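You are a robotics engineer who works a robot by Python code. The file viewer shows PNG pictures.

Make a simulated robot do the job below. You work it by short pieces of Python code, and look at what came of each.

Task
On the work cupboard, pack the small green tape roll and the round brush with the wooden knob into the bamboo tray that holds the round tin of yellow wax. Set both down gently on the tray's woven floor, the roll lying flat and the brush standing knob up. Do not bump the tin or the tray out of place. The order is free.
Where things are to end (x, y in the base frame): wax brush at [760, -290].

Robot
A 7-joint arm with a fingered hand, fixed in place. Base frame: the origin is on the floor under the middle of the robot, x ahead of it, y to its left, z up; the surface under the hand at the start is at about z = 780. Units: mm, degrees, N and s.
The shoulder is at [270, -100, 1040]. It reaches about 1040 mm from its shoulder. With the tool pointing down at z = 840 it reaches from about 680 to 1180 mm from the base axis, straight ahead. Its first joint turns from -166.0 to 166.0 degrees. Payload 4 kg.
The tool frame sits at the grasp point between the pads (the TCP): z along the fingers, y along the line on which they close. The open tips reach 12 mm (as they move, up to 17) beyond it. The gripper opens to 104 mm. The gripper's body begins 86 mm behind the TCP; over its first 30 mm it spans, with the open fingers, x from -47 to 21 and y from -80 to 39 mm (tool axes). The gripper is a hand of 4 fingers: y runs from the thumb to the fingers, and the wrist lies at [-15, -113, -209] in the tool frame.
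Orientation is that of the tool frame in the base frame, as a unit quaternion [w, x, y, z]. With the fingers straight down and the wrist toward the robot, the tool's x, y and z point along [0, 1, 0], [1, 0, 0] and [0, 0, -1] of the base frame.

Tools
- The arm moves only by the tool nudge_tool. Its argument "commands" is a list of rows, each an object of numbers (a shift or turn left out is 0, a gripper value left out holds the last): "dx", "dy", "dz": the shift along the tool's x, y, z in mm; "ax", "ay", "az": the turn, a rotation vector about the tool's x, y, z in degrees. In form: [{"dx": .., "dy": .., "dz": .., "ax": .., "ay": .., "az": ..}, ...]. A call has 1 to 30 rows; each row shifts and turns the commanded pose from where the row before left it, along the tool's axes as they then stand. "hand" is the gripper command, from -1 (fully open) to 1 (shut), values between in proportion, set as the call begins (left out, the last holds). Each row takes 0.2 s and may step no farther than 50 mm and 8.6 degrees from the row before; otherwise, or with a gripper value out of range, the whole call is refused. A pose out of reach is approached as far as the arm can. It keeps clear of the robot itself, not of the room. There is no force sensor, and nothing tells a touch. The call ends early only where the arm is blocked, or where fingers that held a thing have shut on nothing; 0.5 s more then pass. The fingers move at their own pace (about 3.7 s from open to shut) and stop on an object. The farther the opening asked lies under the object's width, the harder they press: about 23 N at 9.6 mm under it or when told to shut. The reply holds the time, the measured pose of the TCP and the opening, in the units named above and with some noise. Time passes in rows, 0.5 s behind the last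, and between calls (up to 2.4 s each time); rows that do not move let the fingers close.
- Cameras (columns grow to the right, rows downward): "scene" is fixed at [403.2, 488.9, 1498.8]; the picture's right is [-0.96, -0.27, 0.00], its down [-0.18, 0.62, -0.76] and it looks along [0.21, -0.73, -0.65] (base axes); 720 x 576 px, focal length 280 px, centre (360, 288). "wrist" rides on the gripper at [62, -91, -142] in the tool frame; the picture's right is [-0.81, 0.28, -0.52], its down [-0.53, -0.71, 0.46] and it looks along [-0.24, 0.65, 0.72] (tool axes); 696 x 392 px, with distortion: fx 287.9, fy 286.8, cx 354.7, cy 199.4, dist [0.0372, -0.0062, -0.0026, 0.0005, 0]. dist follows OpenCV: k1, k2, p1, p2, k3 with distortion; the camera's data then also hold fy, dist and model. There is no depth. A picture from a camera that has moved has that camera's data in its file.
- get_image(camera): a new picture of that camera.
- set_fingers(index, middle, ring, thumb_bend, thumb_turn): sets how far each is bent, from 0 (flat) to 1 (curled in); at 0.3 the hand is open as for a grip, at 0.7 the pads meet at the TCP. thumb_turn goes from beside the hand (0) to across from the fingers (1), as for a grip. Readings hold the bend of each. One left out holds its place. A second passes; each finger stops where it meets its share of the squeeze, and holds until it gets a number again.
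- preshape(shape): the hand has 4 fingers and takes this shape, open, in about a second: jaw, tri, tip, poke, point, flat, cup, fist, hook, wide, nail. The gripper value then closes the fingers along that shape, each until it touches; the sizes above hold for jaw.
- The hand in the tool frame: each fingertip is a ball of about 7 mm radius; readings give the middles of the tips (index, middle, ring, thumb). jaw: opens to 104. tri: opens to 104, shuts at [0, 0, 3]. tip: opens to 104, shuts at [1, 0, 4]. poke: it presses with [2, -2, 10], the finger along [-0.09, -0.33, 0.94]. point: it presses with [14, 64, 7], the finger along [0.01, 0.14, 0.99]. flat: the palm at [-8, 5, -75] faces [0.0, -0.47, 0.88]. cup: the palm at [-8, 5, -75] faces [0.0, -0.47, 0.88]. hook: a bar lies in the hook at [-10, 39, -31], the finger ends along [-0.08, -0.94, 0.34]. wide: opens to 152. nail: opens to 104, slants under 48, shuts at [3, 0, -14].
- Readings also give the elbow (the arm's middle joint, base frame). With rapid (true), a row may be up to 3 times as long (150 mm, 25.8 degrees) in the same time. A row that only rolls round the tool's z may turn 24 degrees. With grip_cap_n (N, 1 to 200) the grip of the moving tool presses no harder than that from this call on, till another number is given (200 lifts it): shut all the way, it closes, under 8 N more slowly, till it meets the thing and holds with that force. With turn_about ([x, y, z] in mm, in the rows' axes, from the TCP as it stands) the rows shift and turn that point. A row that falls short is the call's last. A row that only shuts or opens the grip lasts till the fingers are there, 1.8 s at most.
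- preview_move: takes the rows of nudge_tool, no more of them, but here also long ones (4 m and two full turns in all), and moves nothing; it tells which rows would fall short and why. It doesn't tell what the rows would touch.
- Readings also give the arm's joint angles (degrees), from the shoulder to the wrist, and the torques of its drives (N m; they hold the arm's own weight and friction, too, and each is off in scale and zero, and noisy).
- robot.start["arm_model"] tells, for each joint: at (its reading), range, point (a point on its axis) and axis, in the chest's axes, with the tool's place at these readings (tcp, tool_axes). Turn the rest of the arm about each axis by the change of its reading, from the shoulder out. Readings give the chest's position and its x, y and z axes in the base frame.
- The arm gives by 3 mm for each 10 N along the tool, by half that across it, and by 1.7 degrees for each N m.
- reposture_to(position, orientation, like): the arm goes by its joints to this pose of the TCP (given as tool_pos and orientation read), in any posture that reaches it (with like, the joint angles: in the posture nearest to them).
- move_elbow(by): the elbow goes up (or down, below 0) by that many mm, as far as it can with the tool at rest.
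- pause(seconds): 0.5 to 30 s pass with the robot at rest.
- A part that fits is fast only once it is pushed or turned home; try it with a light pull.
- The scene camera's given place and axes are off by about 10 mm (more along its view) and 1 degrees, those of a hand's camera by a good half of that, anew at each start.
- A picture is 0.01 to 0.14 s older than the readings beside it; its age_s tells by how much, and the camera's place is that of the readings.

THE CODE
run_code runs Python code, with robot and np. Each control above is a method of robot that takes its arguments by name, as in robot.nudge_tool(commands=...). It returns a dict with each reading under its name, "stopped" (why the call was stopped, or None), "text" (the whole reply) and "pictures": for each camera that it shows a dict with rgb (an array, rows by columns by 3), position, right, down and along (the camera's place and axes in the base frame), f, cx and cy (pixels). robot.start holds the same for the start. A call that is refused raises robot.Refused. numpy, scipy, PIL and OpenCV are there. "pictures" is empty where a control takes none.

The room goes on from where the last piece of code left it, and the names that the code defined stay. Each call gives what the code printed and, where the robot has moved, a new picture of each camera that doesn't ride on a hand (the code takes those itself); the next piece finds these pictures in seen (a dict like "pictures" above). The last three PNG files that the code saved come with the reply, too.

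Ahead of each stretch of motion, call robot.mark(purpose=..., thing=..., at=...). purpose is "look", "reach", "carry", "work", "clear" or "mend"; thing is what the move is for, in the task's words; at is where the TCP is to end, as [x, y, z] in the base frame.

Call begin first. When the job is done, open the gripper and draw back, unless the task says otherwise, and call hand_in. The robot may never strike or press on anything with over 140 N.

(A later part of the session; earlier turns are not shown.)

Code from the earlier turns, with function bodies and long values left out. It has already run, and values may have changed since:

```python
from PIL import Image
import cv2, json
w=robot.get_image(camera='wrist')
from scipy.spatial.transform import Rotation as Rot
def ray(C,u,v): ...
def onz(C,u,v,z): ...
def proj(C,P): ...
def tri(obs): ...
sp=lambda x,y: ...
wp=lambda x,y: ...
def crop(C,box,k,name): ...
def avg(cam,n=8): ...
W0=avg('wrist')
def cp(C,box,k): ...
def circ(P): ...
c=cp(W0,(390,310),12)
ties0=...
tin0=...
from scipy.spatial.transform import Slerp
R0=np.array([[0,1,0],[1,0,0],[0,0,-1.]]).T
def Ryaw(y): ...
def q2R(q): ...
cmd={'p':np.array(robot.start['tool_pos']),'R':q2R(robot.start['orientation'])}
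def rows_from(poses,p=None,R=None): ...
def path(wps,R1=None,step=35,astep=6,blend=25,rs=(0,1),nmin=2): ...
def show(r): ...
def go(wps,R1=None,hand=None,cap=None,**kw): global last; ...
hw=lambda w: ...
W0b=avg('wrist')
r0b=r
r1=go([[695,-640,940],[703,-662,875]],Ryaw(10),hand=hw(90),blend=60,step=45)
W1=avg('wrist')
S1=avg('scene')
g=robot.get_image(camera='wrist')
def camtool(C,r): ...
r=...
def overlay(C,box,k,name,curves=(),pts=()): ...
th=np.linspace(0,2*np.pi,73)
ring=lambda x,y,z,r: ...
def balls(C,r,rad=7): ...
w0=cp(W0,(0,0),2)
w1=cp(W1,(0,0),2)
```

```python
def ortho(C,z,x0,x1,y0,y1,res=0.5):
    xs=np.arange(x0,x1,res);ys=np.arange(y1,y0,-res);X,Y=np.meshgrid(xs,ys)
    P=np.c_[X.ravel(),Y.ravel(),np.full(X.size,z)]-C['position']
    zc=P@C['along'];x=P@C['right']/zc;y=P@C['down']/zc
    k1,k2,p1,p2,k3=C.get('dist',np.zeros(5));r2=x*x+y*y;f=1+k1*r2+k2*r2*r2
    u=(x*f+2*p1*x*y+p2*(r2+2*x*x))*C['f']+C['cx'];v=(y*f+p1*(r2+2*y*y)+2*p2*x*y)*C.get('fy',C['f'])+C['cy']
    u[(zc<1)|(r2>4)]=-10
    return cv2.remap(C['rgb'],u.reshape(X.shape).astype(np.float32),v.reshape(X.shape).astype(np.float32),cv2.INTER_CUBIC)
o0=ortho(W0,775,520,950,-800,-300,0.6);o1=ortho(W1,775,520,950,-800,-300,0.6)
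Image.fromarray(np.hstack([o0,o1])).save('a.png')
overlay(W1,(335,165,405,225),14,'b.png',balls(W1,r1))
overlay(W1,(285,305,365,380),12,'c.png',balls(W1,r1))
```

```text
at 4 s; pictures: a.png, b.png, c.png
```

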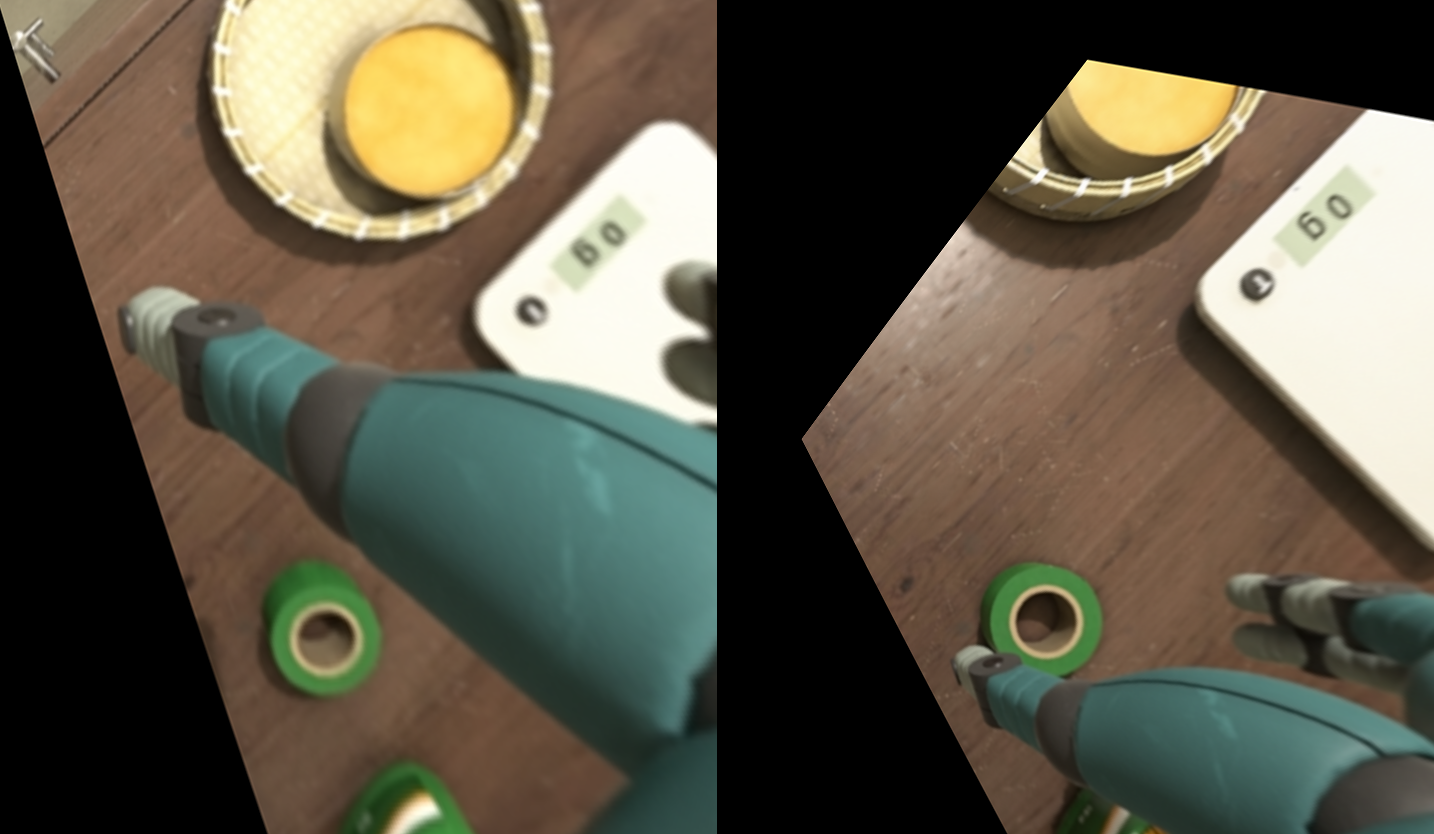

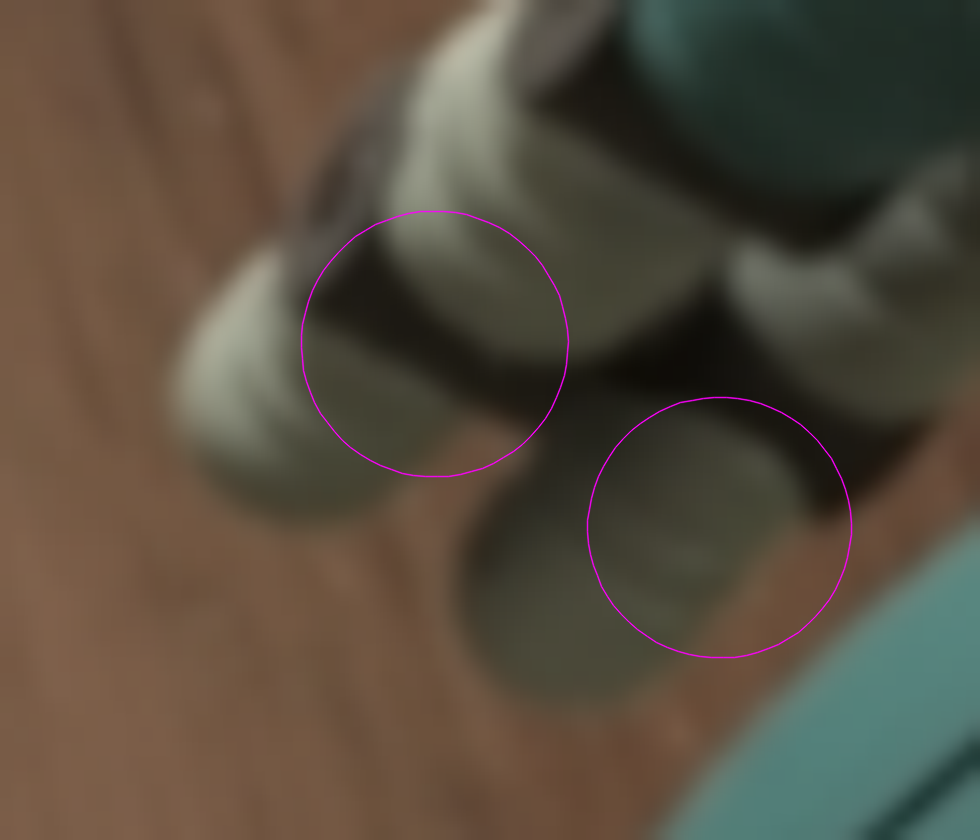

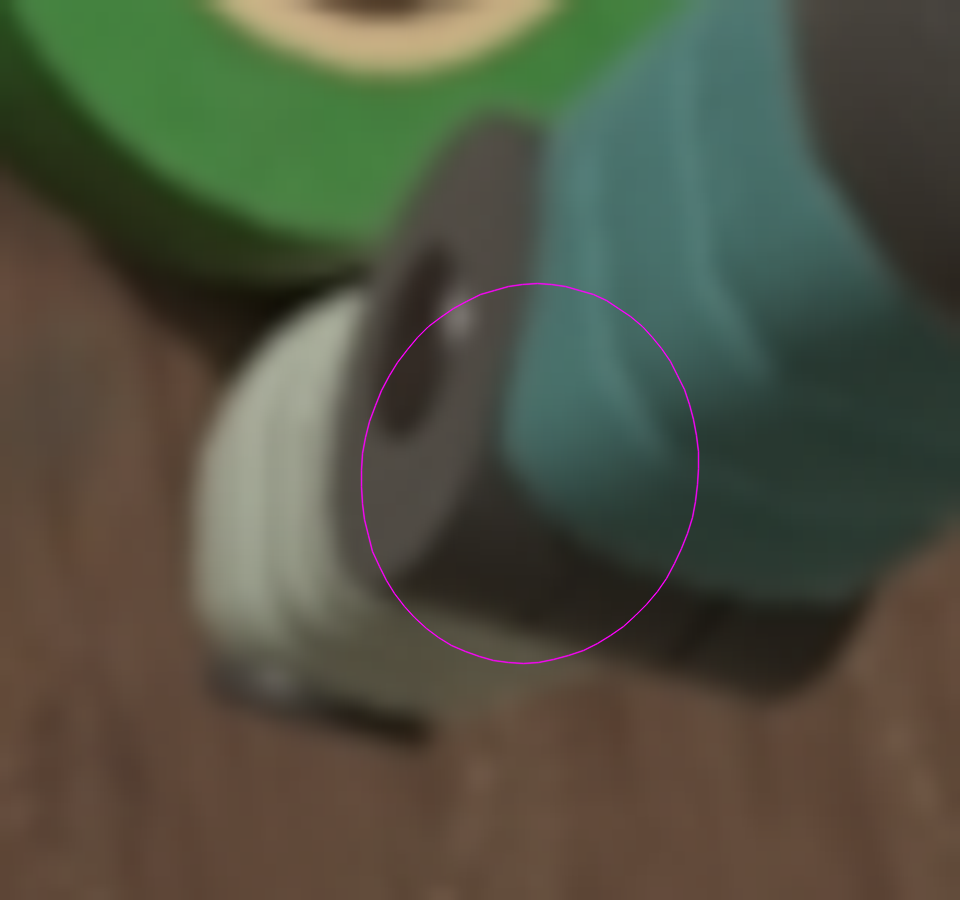

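```python
from scipy.optimize import least_squares
Tc=np.array([62.3,-91.3,-141.8]);Rc=Rot.from_matrix([camtool(C,r)[1] for C,r in((W0,robot.start),(W0b,r0b),(W1,r1))]).mean().as_matrix()
def corr(C,d,e=np.zeros(6)):
    A=np.c_[C['right'],C['down'],C['along']];D=dict(C)
    D['position']=C['position']+A@d[:3]+e[:3]
    A=Rot.from_rotvec(e[3:],degrees=True).as_matrix()@A@Rot.from_rotvec(d[3:],degrees=True).as_matrix()
    D['right'],D['down'],D['along']=A.T;return D
def toolpose(C):
    R=np.c_[C['right'],C['down'],C['along']]@Rc.T;return C['position']-R@Tc,R
CT=dict(W1);CT['position']=Tc;CT['right'],CT['down'],CT['along']=Rc.T
V={'0':W0,'1':W1}
def o(v,box,k): return lambda x,y:(v,box[0]+(x+.5)/k-.5,box[1]+(y+.5)/k-.5)
f1=o('1',(335,165),14);f2=o('1',(285,305),12)
tipobs=[(r1['fingertips'][0],f1(303,395)[1:]),(r1['fingertips'][1],f1(585,582)[1:]),(r1['fingertips'][3],f2(385,502)[1:])]
A0=o('0',(240,150),7);A1=o('1',(0,0),5);B0=o('0',(170,160),6)
PT={'tape':[o('0',(390,310),12)(421,399),o('1',(250,150),5)(330,681)],
'd1':[A0(639,287),A1(1074,116)],'d2':[A0(708,279),A1(1187,158)],'d3':[A0(788,470),A1(1215,342)],'d4':[A0(720,486),A1(1094,304)],'zero':[A0(706,347),A1(1150,202)],
't13':[B0(*ties0[13]),A1(208,376)],'t12':[B0(*ties0[12]),A1(428,360)],'t11':[B0(*ties0[11]),A1(586,314)],'t10':[B0(*ties0[10]),A1(686,248)],'t9':[B0(*ties0[9]),A1(732,170)],'t8':[B0(*ties0[8]),A1(732,83)]}
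for k,v in PT.items(): print(k,tri([(V[a_],u,w_) for a_,u,w_ in v]))
for sh in(-1,1,2): print(sh,tri([(W0,*B0(*ties0[12+sh])[1:]),(W1,*A1(428,360)[1:])]))
def hp(im):
    g=cv2.cvtColor(im,cv2.COLOR_RGB2GRAY).astype(np.float32);return cv2.GaussianBlur(g,(0,0),1.8)/(cv2.GaussianBlur(g,(0,0),8)+1)
def woodmask(im):
    im=im.astype(float);m=(im[...,0]>im[...,1]*1.12)&(im[...,1]<im[...,2]*1.4)&(im[...,0]>70)
    return cv2.erode(m.astype(np.uint8),np.ones((17,17),np.uint8))
def match(va,vb,Ca,Cb,z,box,res=.6,h=30,sr=12,thr=.7):
    ia=ortho(Ca,z,*box,res);ib=ortho(Cb,z,*box,res);m=woodmask(ia)&woodmask(ib);ga,gb=hp(ia),hp(ib);out={}
    for y in range(h+sr,ia.shape[0]-h-sr,h):
        for x in range(h+sr,ia.shape[1]-h-sr,h):
            if m[y-h:y+h+1,x-h:x+h+1].mean()<.99: continue
            s_=cv2.matchTemplate(gb[y-h-sr:y+h+sr+1,x-h-sr:x+h+sr+1],ga[y-h:y+h+1,x-h:x+h+1],cv2.TM_CCOEFF_NORMED)
            j,i=np.unravel_index(s_.argmax(),s_.shape)
            if s_.max()<thr or min(i,j)==0 or max(i,j)==2*sr: continue
            H=np.array([[s_[j,i+1]-2*s_[j,i]+s_[j,i-1],(s_[j+1,i+1]+s_[j-1,i-1]-s_[j+1,i-1]-s_[j-1,i+1])/4],[0,s_[j+1,i]-2*s_[j,i]+s_[j-1,i]]]);H[1,0]=H[0,1]
            dd=-np.linalg.solve(H,[(s_[j,i+1]-s_[j,i-1])/2,(s_[j+1,i]-s_[j-1,i])/2])
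            if abs(dd).max()>1.5: continue
            Pa=[box[0]+x*res,box[3]-y*res,z];Pb=[box[0]+(x+i-sr+dd[0])*res,box[3]-(y+j-sr+dd[1])*res,z]
            out[f'T{va}_{vb}_{x}_{y}']=[(va,*proj(Ca,Pa)[0]),(vb,*proj(Cb,Pb)[0])]
    return out
M=match('0','1',W0,W1,774,(520,1100,-900,-300),h=22,thr=.6)
for k,v in M.items(): print(k,tri([(V[a_],u,w_) for a_,u,w_ in v]))
```

```text
tape (array([ 707.4, -668.3,  792.9]), [0.2, 0.2])
d1 (array([ 878.3, -412.4,  791.1]), [0.2, 0.2])
d2 (array([ 895. , -429. ,  790.5]), [0.0, 0.0])
d3 (array([ 854.2, -470.4,  790.1]), [0.2, 0.2])
d4 (array([ 836.5, -453.9,  791.7]), [0.1, 0.1])
zero (array([ 874.2, -436.1,  790.5]), [0.1, 0.1])
t13 (array([ 693.6, -405.3,  772.3]), [20.0, 20.0])
t12 (array([ 709.3, -422.6,  784.8]), [22.0, 22.0])
t11 (array([ 725.4, -433.2,  797.7]), [21.8, 21.8])
t10 (array([ 742. , -436. ,  808.1]), [19.9, 19.9])
t9 (array([ 757.5, -432.3,  816.2]), [16.5, 16.5])
t8 (array([ 771.1, -423.2,  822.4]), [12.4, 12.4])
-1 (array([ 715.9, -429.8,  794.1]), [11.3, 11.3])
1 (array([ 705.8, -410.7,  771.7]), [32.1, 32.1])
2 (array([ 706.8, -393.7,  753.8]), [41.1, 41.1])
T0_1_870_188 (array([1045.7, -413.4,  770.9]), [0.1, 0.1])
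T0_1_892_188 (array([1059.3, -413.4,  770.6]), [0.0, 0.0])
T0_1_870_210 (array([1042.9, -426.2,  773.9]), [0.5, 0.5])
T0_1_892_210 (array([1058.6, -426.6,  771.3]), [0.1, 0.1])
T0_1_914_210 (array([1071.9, -426.6,  771.2]), [0.0, 0.0])
T0_1_914_232 (array([1070.6, -439.6,  772. ]), [0.2, 0.2])
T0_1_320_298 (array([ 712.7, -479.2,  773. ]), [0.3, 0.3])
T0_1_342_298 (array([ 726. , -479.3,  772.7]), [0.2, 0.2])
T0_1_364_298 (array([ 739.3, -479.4,  772.4]), [0.1, 0.1])
T0_1_386_298 (array([ 752.4, -479.3,  772.7]), [0.2, 0.2])
T0_1_408_298 (array([ 765.6, -479.2,  772.9]), [0.2, 0.2])
T0_1_430_298 (array([ 779.1, -479.4,  772.6]), [0.3, 0.3])
T0_1_364_320 (array([ 739.2, -492.4,  773.1]), [0.4, 0.4])
T0_1_386_320 (array([ 752.6, -492.6,  772.5]), [0.2, 0.2])
T0_1_408_320 (array([ 765.7, -492.5,  772.7]), [0.2, 0.2])
T0_1_430_320 (array([ 778.9, -492.5,  772.9]), [0.3, 0.3])
T0_1_188_474 (array([ 633.3, -584.8,  773.3]), [0.3, 0.3])
T0_1_210_474 (array([ 646.5, -584.6,  773.6]), [0.4, 0.4])
T0_1_210_496 (array([ 646.4, -597.8,  773.7]), [0.4, 0.4])
T0_1_210_518 (array([ 646.6, -611. ,  773.6]), [0.5, 0.5])
T0_1_232_518 (array([ 659.8, -611.2,  773.3]), [0.4, 0.4])
T0_1_254_518 (array([ 673. , -611.4,  773. ]), [0.3, 0.3])
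T0_1_210_540 (array([ 646.5, -624.3,  773.6]), [0.4, 0.4])
T0_1_232_540 (array([ 659.7, -624.3,  773.6]), [0.4, 0.4])
T0_1_232_562 (array([ 659.7, -637.4,  773.7]), [0.4, 0.4])
at 4 s; pictures: none, as the robot has not moved
```

```python
for k in [k for k in PT if k[0]=='t' and k!='tape']: del PT[k]
for i,p in zip(range(11,5,-1),[(208,376),(428,360),(586,314),(686,248),(732,170),(732,83)]): PT[f'r{i}']=[B0(*ties0[i]),A1(*p)]
PT.update(M)
def BA(tipsig=1.0,zsig=4,verbose=True):
    vs=list(V);ks=list(PT)
    P0=np.array([tri([(V[a_],u,w_) for a_,u,w_ in PT[k]])[0] for k in ks])
    idx={v:[(i,u,w_) for i,k in enumerate(ks) for a_,u,w_ in PT[k] if a_==v] for v in vs}
    isT=np.array([k[0]=='T' for k in ks]);isR=np.array([k[0]=='r' for k in ks]);n0=8+6*len(vs)
    def res(x):
        d=x[:6];zt=x[6];E=x[8:n0].reshape(-1,6);P=x[n0:].reshape(-1,3)
        r=[d[:3]/4,d[3:]/.45,[(zt-780)/zsig],(E[:,:3]/.6).ravel(),(E[:,3:]/.1).ravel(),(P[isT,2]-zt)/.2,(P[isR,2]-x[7])/.3]
        for v,e in zip(vs,E):
            if not idx[v]: continue
            I=np.array(idx[v]);r.append(((proj(corr(V[v],d,e),P[I[:,0].astype(int)])-I[:,1:])/.5).ravel())
        r.append(((proj(corr(CT,d),np.array([t for t,_ in tipobs]))-np.array([u for _,u in tipobs]))/tipsig).ravel())
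        return np.concatenate(r)
    s_=least_squares(res,np.r_[np.zeros(6),778,803,np.zeros(6*len(vs)),P0.ravel()],loss='soft_l1',f_scale=2)
    x=s_.x;sd=np.sqrt(np.diag(np.linalg.inv(s_.jac.T@s_.jac)))
    with np.printoptions(precision=2): print('d',x[:8],'sd',sd[:8],'rms',np.sqrt(np.mean(s_.fun**2)).round(2),'tips',s_.fun[-2*len(tipobs):]*tipsig)
    return x[:6],x[6],{v:corr(V[v],x[:6],e) for v,e in zip(vs,x[8:n0].reshape(-1,6))},dict(zip(ks,x[n0:].reshape(-1,3)))
for ts in(100,1):
    D,ZT,VC,PP=BA(ts);print(PP['tape'],PP['r9'])
    zr=np.mean([PP[k][2] for k in PP if k[0]=='r'])
    print('tray',circ([onz(VC['0'],*B0(*p)[1:],zr) for p in ties0]))
T1=o('1',(250,150),5)
tz=PP['tape'][2]
tc_=circ([onz(VC['1'],*T1(*p)[1:],tz) for p in[(310,497),(400,527),(470,605),(495,700),(220,530),(157,660),(200,795),(300,872)]]);print(tc_)
overlay(VC['1'],(260,235,370,345),9,'a.png',[ring(*tc_[0],tz,tc_[1]),ring(*tc_[0],ZT,tc_[1])])
print(toolpose(W1),toolpose(W0))
```

```text
d [  1.51  -1.87  -2.3    0.2   -0.01  -0.01 776.56 803.04] sd [3.72 3.79 3.8  0.14 0.22 0.23 3.2  3.18] rms 0.27 tips [ 5.82  0.37  5.84 -0.07  7.65  0.76]
[ 709.1 -667.6  795.6] [ 750.3 -430.   803. ]
tray (array([ 737.4, -339.6]), np.float64(91.2), np.float64(0.4))
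d [  5.44  -1.58  -2.79   0.24   0.03  -0.01 778.82 805.26] sd [0.71 0.7  1.27 0.13 0.2  0.2  1.65 1.6 ] rms 0.28 tips [ 0.28  0.22  0.35 -0.25 -0.27 -0.  ]
[ 710.4 -670.9  797.9] [ 751.6 -433.2  805.2]
tray (array([ 738.6, -342.8]), np.float64(91.3), np.float64(0.4))
(array([ 711.9, -671. ]), np.float64(31.2), np.float64(0.45))
(array([ 701.7, -659.7,  878.1]), array([[-0.2,  1. , -0. ],
       [ 1. ,  0.2, -0. ],
       [-0. , -0. , -1. ]])) (array([ 625.4, -390.1, 1053.1]), array([[-0.,  1., -0.],
       [ 1.,  0.,  0.],
       [ 0., -0., -1.]]))
at 4 s; pictures: a.png
```

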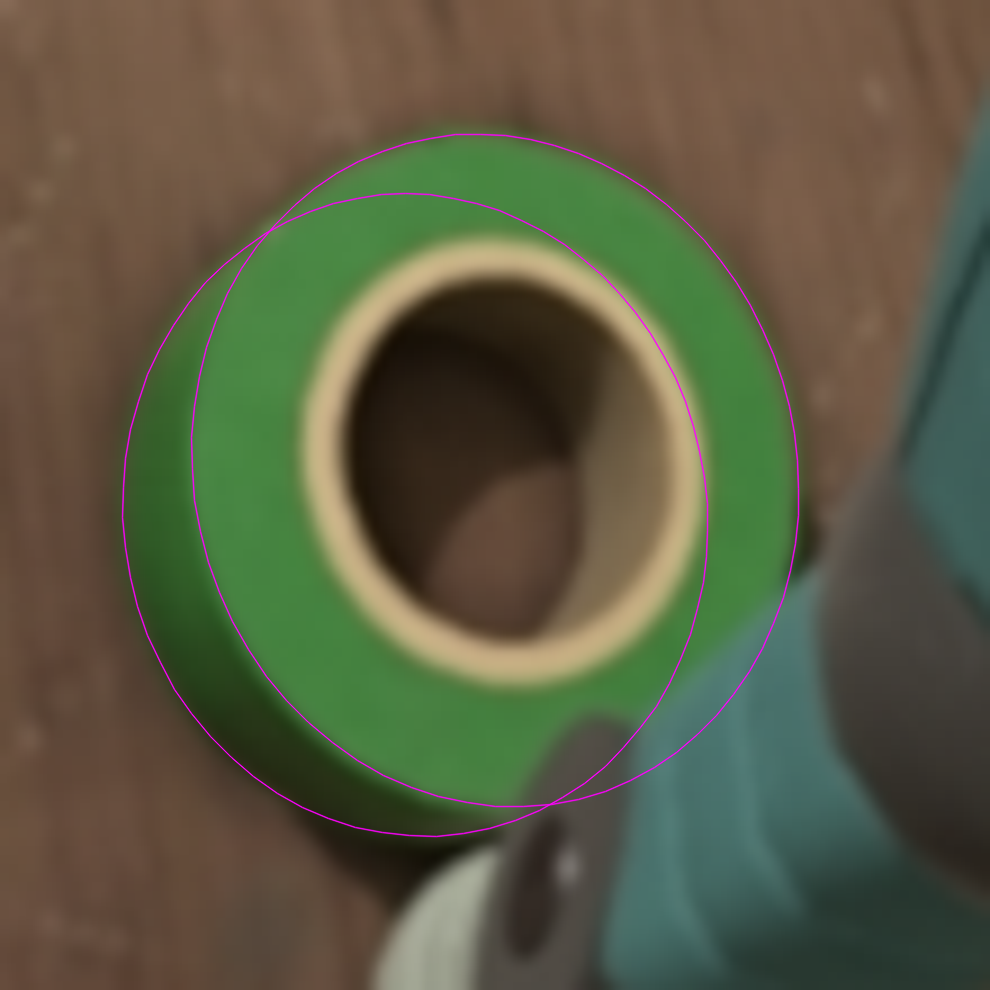

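```python
cmd['p']=toolpose(W1)[0]
robot.mark(purpose='reach',thing='small green tape roll',at=[712,-671,798])
r2=go([[711.7,-671,840],[711.7,-671,798]],step=25)
W2=avg('wrist');print(toolpose(W2)[0]);C2=corr(W2,D)
overlay(C2,(220,140,440,392),4,'a.png',[ring(*tc_[0],tz,tc_[1]),ring(*tc_[0],ZT,tc_[1])]+balls(C2,r2))
crop(W2,(0,0,696,392),2,'b.png')
```

```text
{'stopped': None, 'time': 5.8, 'tool_pos': [711.6, -672.8, 797.8], 'orientation': [0.001, 0.644, 0.765, -0.001], 'width': 89.0, 'shape': 'tri', 'bend': [0.35, 0.35, 0.95, 0.36, 0.98], 'fingertips': [[9.2, 52.3, 4.6], [-9.4, 52.2, 4.0], [-25.5, -7.5, -55.9], [-0.3, -53.7, 3.3]], 'joint angles': [59.7, 58.1, -2.7, 73.6, 53.3, 48.3, -107.7], 'joint torques': [1.01, -24.19, 0.59, -10.54, 0.48, 0.06, -0.29]} cmd [ 711.7 -671.   798. ]
[ 711.3 -672.8  797.5]
at 6 s; pictures: scene, a.png, b.png
```

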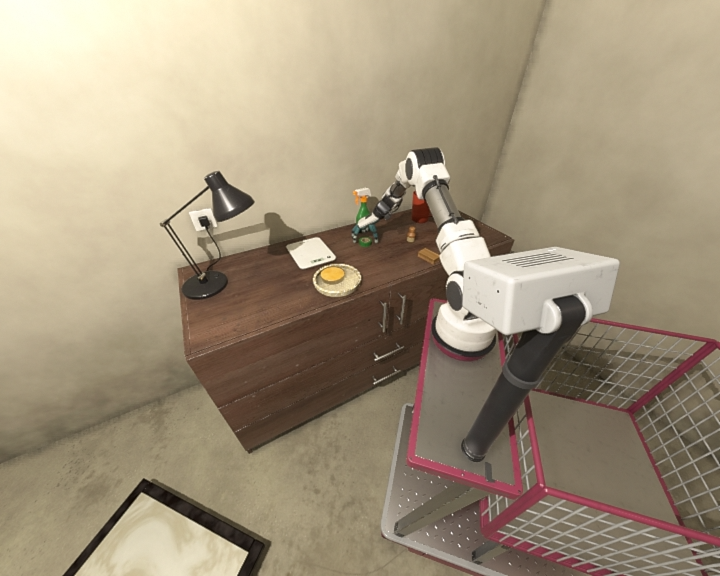

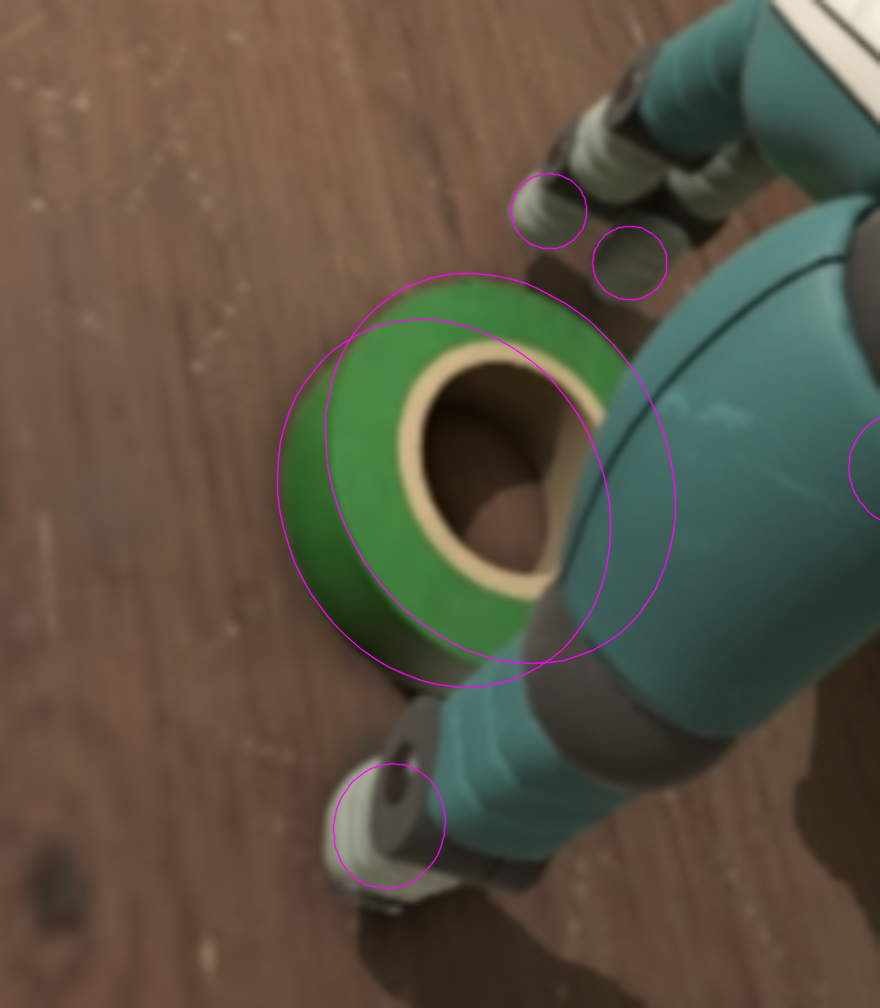

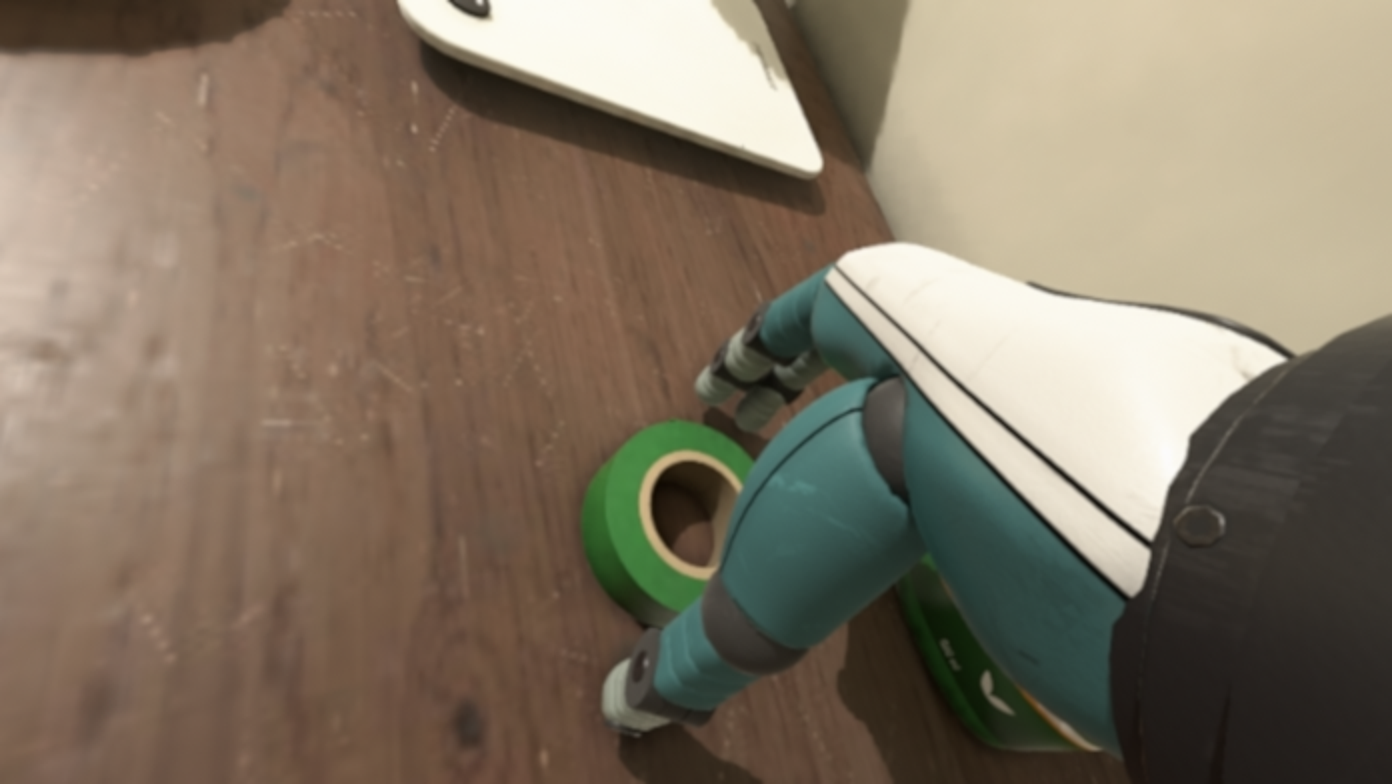

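```python
r3=robot.nudge_tool(commands=[{}],hand=hw(45),grip_cap_n=10);show(r3)
W3=avg('wrist');print(toolpose(W3)[0]);C3=corr(W3,D)
overlay(C3,(220,140,440,392),4,'a.png',[ring(*tc_[0],tz,tc_[1]),ring(*tc_[0],ZT,tc_[1])]+balls(C3,r3))
```

```text
{'stopped': None, 'time': 7.1, 'tool_pos': [711.6, -672.6, 797.9], 'orientation': [0.001, 0.644, 0.765, -0.001], 'width': 54.5, 'shape': 'tri', 'bend': [0.49, 0.49, 0.98, 0.49, 1.0], 'fingertips': [[9.4, 35.2, 3.8], [-8.8, 35.0, 3.2], [-24.9, -7.1, -59.9], [0.9, -35.4, 3.4]], 'joint angles': [59.7, 58.1, -2.7, 73.6, 53.3, 48.3, -107.7], 'joint torques': [0.41, -24.31, 0.3, -10.56, 0.41, 0.17, -0.23]} cmd [ 711.7 -671.   798. ]
[ 711.3 -672.6  797.7]
at 7 s; pictures: scene, a.png
```

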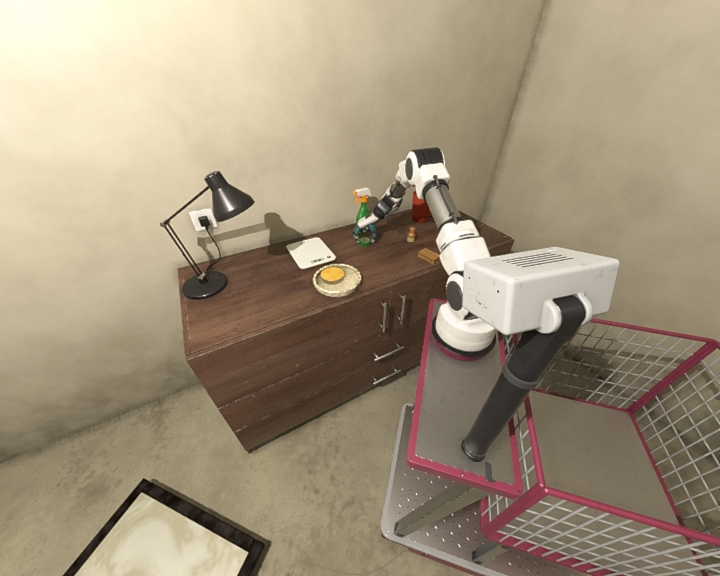

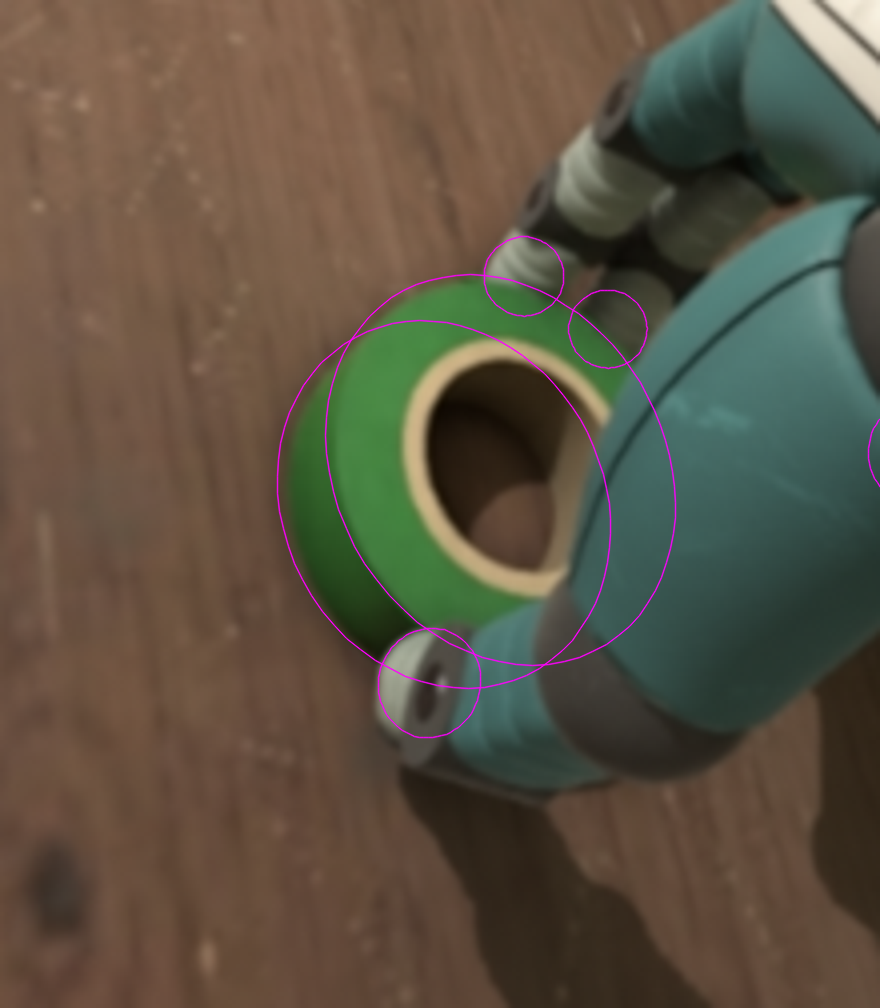

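```python
tin1=[(0,90),(150,165),(300,208),(450,226),(560,218),(650,185),(697,130),(680,50)]
def fitcirc(obs,x0):
    def res(x): return np.array([np.linalg.norm(onz(C,u,v,x[2])[:2]-x[:2])-x[3] for C,u,v in obs])
    s_=least_squares(res,x0);return s_.x,np.std(s_.fun).round(2)
g=lambda t:(VC[t[0]],t[1],t[2])
tin,e=fitcirc([g(B0(*p)) for p in tin0]+[g(A1(*p)) for p in tin1],[765,-365,805,48]);print(tin,e)
tray=np.array([738.6,-342.8])
print(np.linalg.norm(tin[:2]-tray),np.degrees(np.arctan2(*(tray-tin[:2])[::-1])))
overlay(VC['0'],(170,160,340,320),6,'a.png',[ring(*tin),ring(tin[0],tin[1],783,tin[3]),ring(*tray,805,86.5),ring(*tray,783,84),ring(760,-290,783,20),ring(696,-319,783,31)])
overlay(VC['1'],(0,0,200,130),6,'b.png',[ring(*tin),ring(tin[0],tin[1],783,tin[3]),ring(*tray,805,86.5),ring(*tray,779,88)])
```

```text
[ 768.2 -365.9  803.    48.9] 0.87
37.498814989529976 142.03564322893402
at 7 s; pictures: a.png, b.png
```

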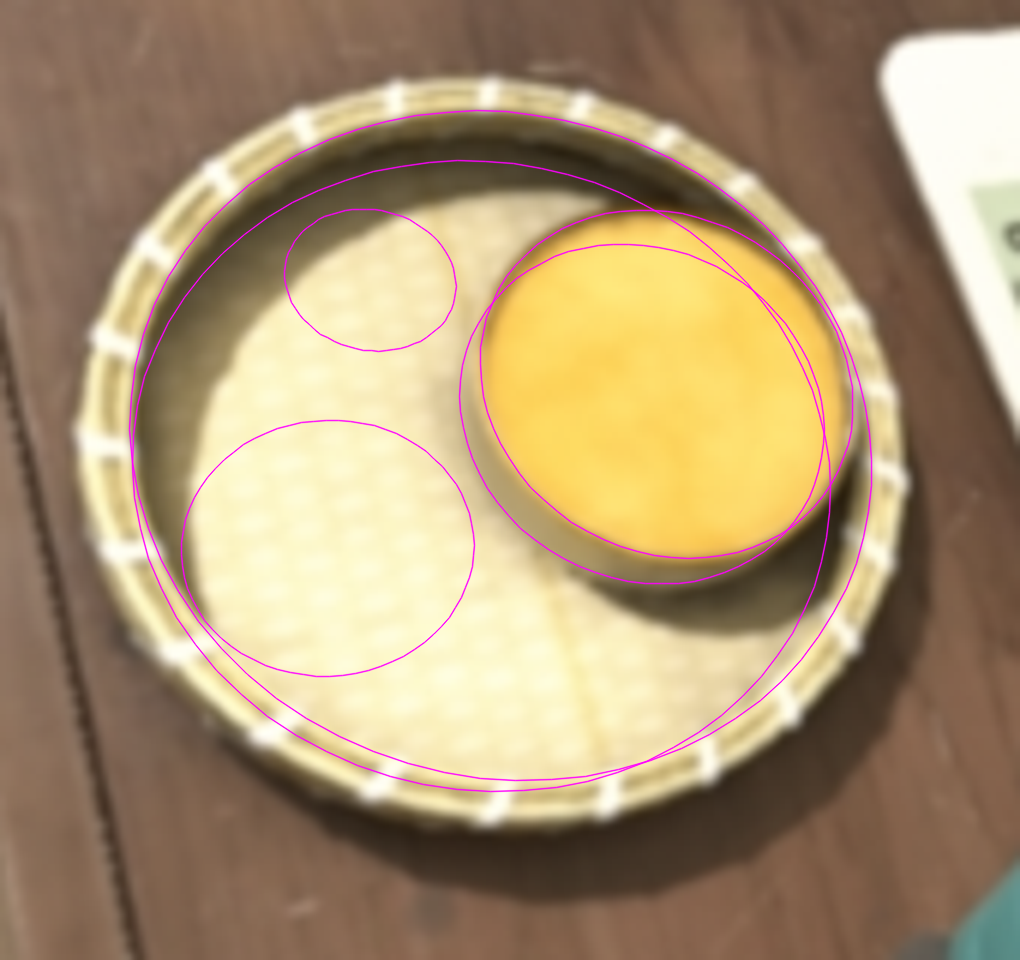

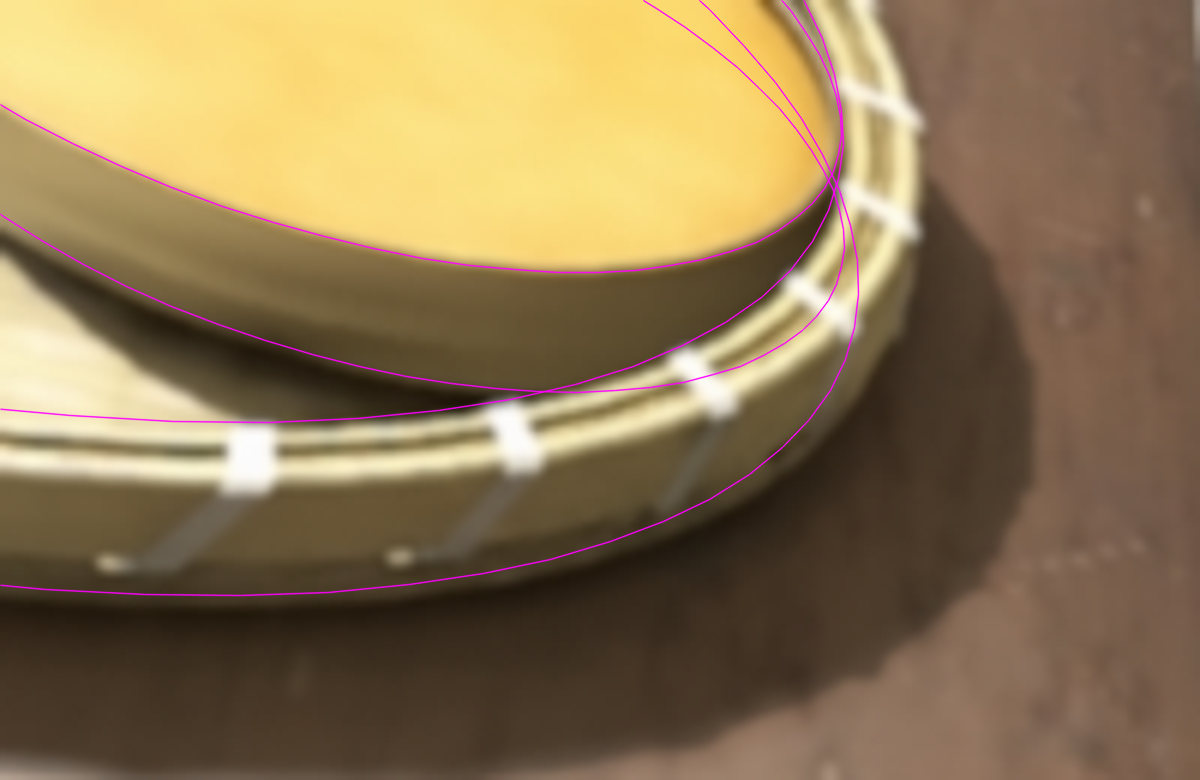

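```python
robot.mark(purpose='carry',thing='small green tape roll',at=[696,-318,802])
r4=go([[711.7,-671,822]],step=12)
W4=avg('wrist');p4,R4=toolpose(W4);print(p4);C4=corr(W4,D)
p3,R3=toolpose(W3)
held=[(ring(*tc_[0],z,tc_[1])-p3)@R3 for z in(tz,ZT)]
overlay(C4,(220,140,440,392),4,'a.png',[h@R4.T+p4 for h in held]+balls(C4,r4))
```

```text
{'stopped': None, 'time': 8.2, 'tool_pos': [711.6, -671.8, 820.5], 'orientation': [0.001, 0.644, 0.765, -0.001], 'width': 54.3, 'shape': 'tri', 'bend': [0.49, 0.49, 1.0, 0.5, 1.0], 'fingertips': [[9.4, 35.2, 3.8], [-9.9, 35.0, 4.8], [-25.3, -4.8, -65.1], [0.9, -35.4, 3.4]], 'joint angles': [59.5, 56.0, -3.1, 73.9, 52.4, 49.5, -106.1], 'joint torques': [0.46, -24.21, -0.1, -11.12, 0.44, 0.3, -0.24]} cmd [ 711.7 -671.   822. ]
[ 711.8 -671.8  820.6]
at 8 s; pictures: scene, a.png
```

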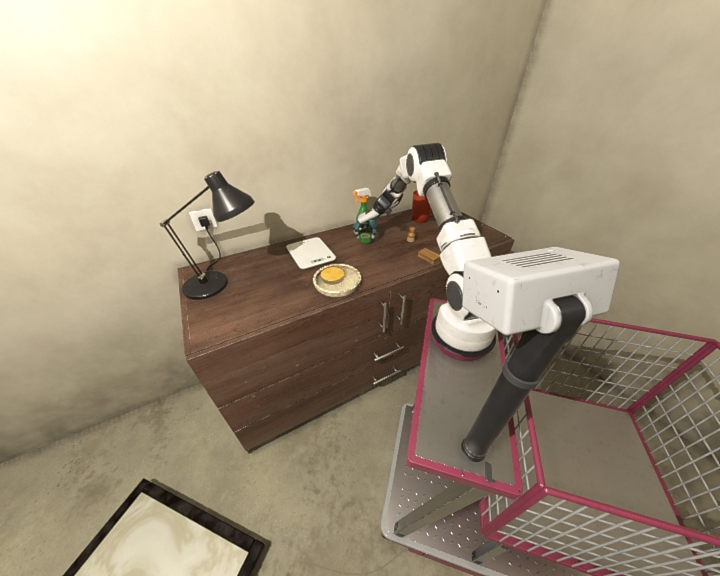

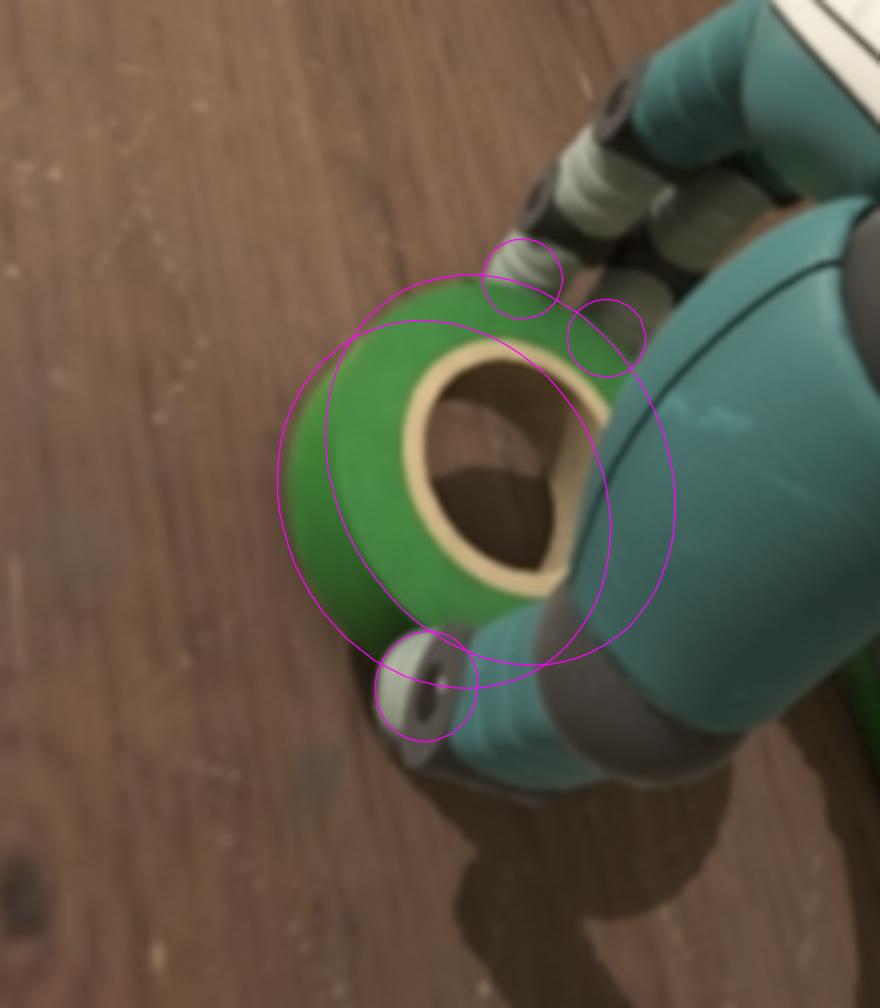

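```python
r5=go([[707,-620,872],[697,-400,872],[696,-318,848]],Ryaw(55),step=42,blend=50,rs=(.1,1))
W5=avg('wrist');S5=avg('scene');p5,R5=toolpose(W5);print(p5);C5=corr(W5,D)
overlay(C5,(150,60,500,392),3,'a.png',[h@R5.T+p5 for h in held]+[ring(*tin),ring(tin[0],tin[1],783,tin[3]),ring(*tray,805,91.3),ring(760,-290,783,20),ring(696,-318,783,31)])
crop(W5,(150,60,500,392),3,'b.png')
```

```text
{'stopped': 'stopped in row 6: the held thing left the tool; the commanded pose is now the measured one', 'time': 9.7, 'tool_pos': [704.0, -566.9, 871.3], 'orientation': [0.002, 0.565, 0.825, -0.002], 'width': 41.0, 'shape': 'tri', 'bend': [0.53, 0.53, 0.98, 0.55, 1.0], 'fingertips': [[8.6, 29.1, 4.2], [-9.4, 29.1, 4.8], [-24.4, -6.7, -58.7], [-0.3, -27.9, 2.6]], 'joint angles': [58.0, 43.5, 0.9, 91.2, 50.1, 49.1, -114.1], 'joint torques': [0.19, -20.78, 0.28, -10.47, 0.33, 0.36, -0.26]} cmd [ 696. -318.  848.]
time: 9.7
tool_pos: [704.0, -566.9, 871.3]
orientation: [0.002, 0.565, 0.825, -0.002]
width: 41.0
shape: tri
bend: [0.53, 0.53, 0.98, 0.55, 1.0]
fingertips: [[8.6, 29.1, 4.2], [-9.4, 29.1, 4.8], [-24.4, -6.7, -58.7], [-0.3, -27.9, 2.6]]
joint angles: [58.0, 43.5, 0.9, 91.2, 50.1, 49.1, -114.1]
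joint torques: [0.19, -20.78, 0.28, -10.47, 0.33, 0.36, -0.26]
elbow: [439.3, -374.6, 1319.6]
joints allow a turn about the tool's z of: [360.0, -130.0]
chest position: [270.9, -2.0, 1037.4]
chest axes: [[1.0, -0.0003, -0.0016], [0.0003, 1.0, 0.002], [0.0016, -0.002, 1.0]]
stopped in row 6: the held thing left the tool; the commanded pose is now the measured one
[ 703.  -568.7  870.7]
at 10 s; pictures: scene, a.png, b.png
```

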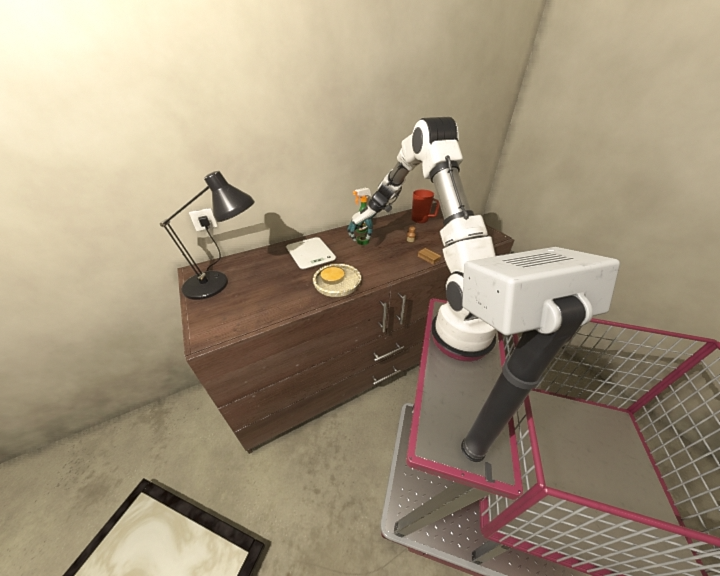

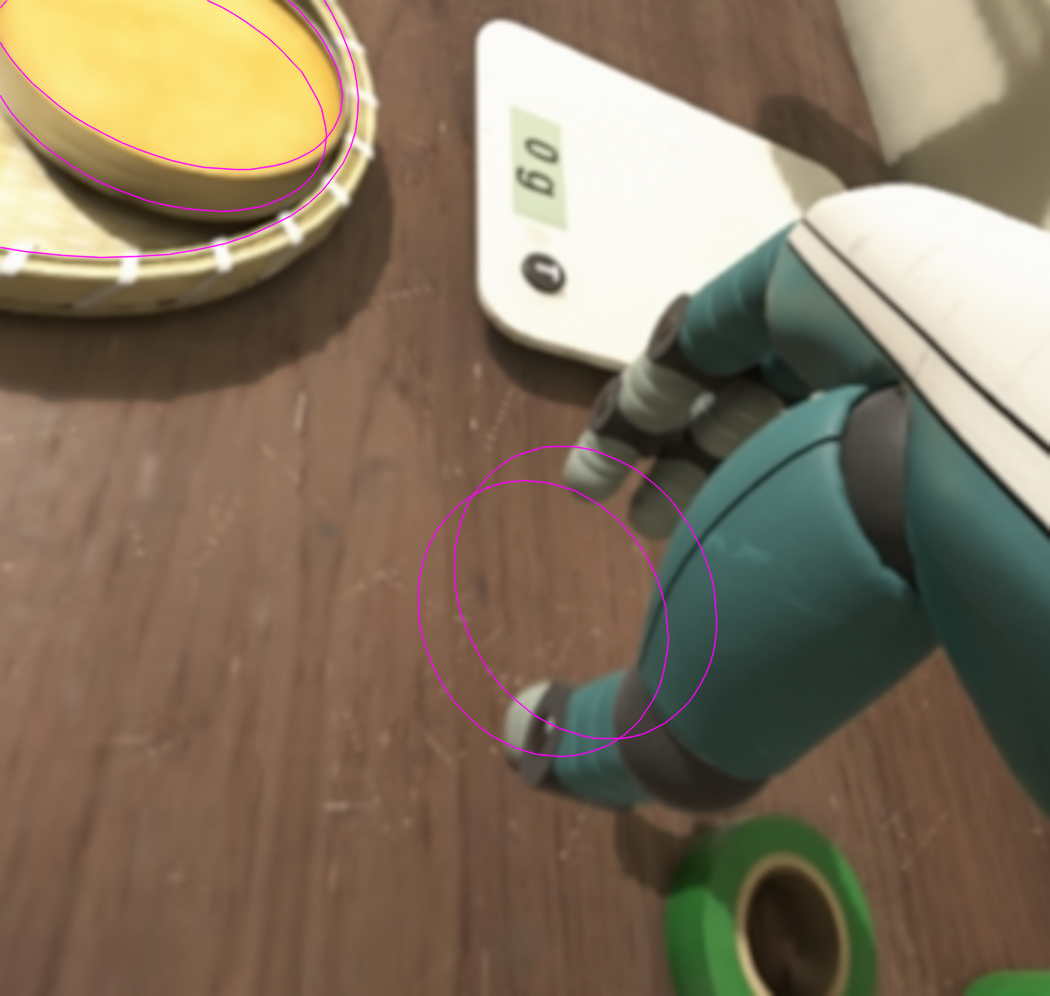

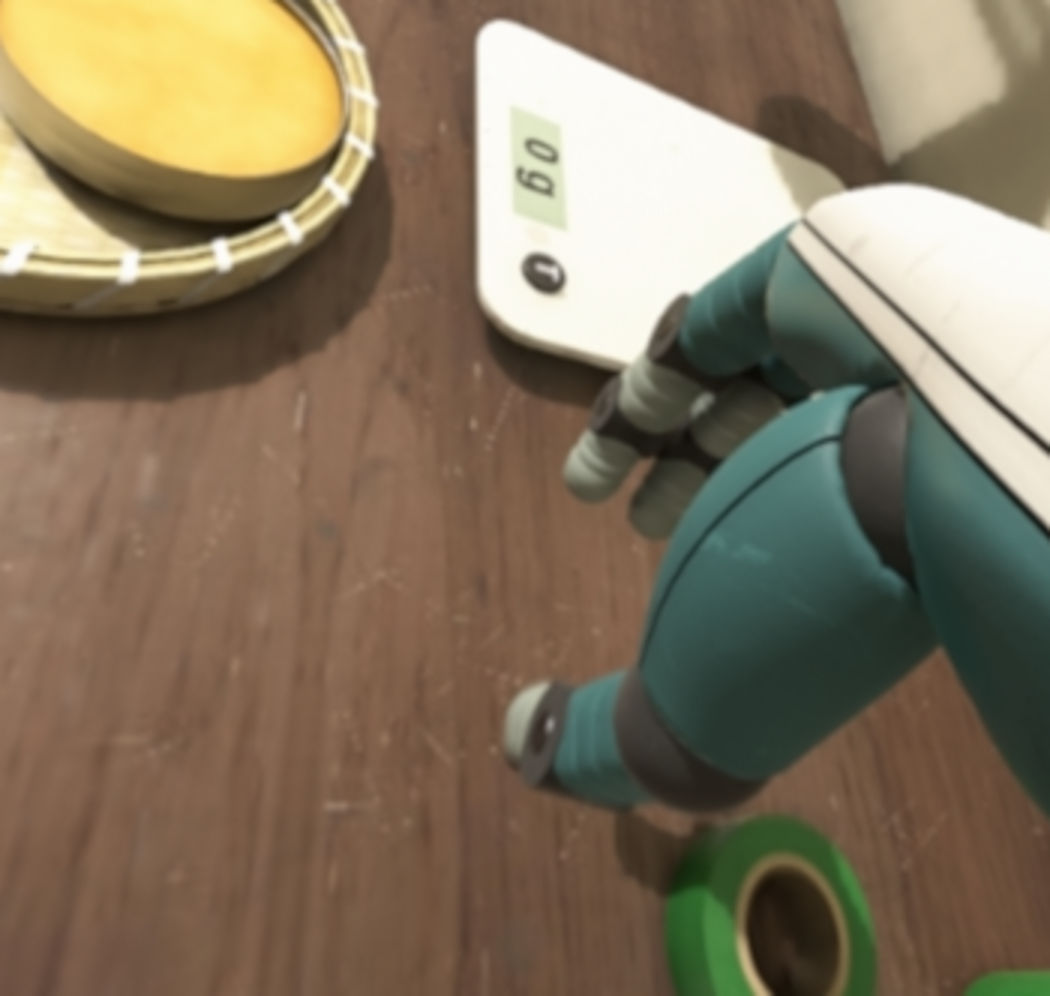

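```python
W5=avg('wrist');S5=avg('scene');p5,R5=toolpose(W5);print(p5,np.degrees(np.arctan2(R5[1,1],R5[0,1])));C5=corr(W5,D)
overlay(C5,(0,0,696,392),2,'a.png',[ring(*tin),ring(*tray,805,91.3),ring(*tc_[0],tz,31)])
crop(W5,(350,310,470,392),9,'b.png');crop(S5,(330,180,430,270),10,'c.png')
```

```text
[ 704.6 -568.6  871.1] 21.228749374036948
at 10 s; pictures: a.png, b.png, c.png
```

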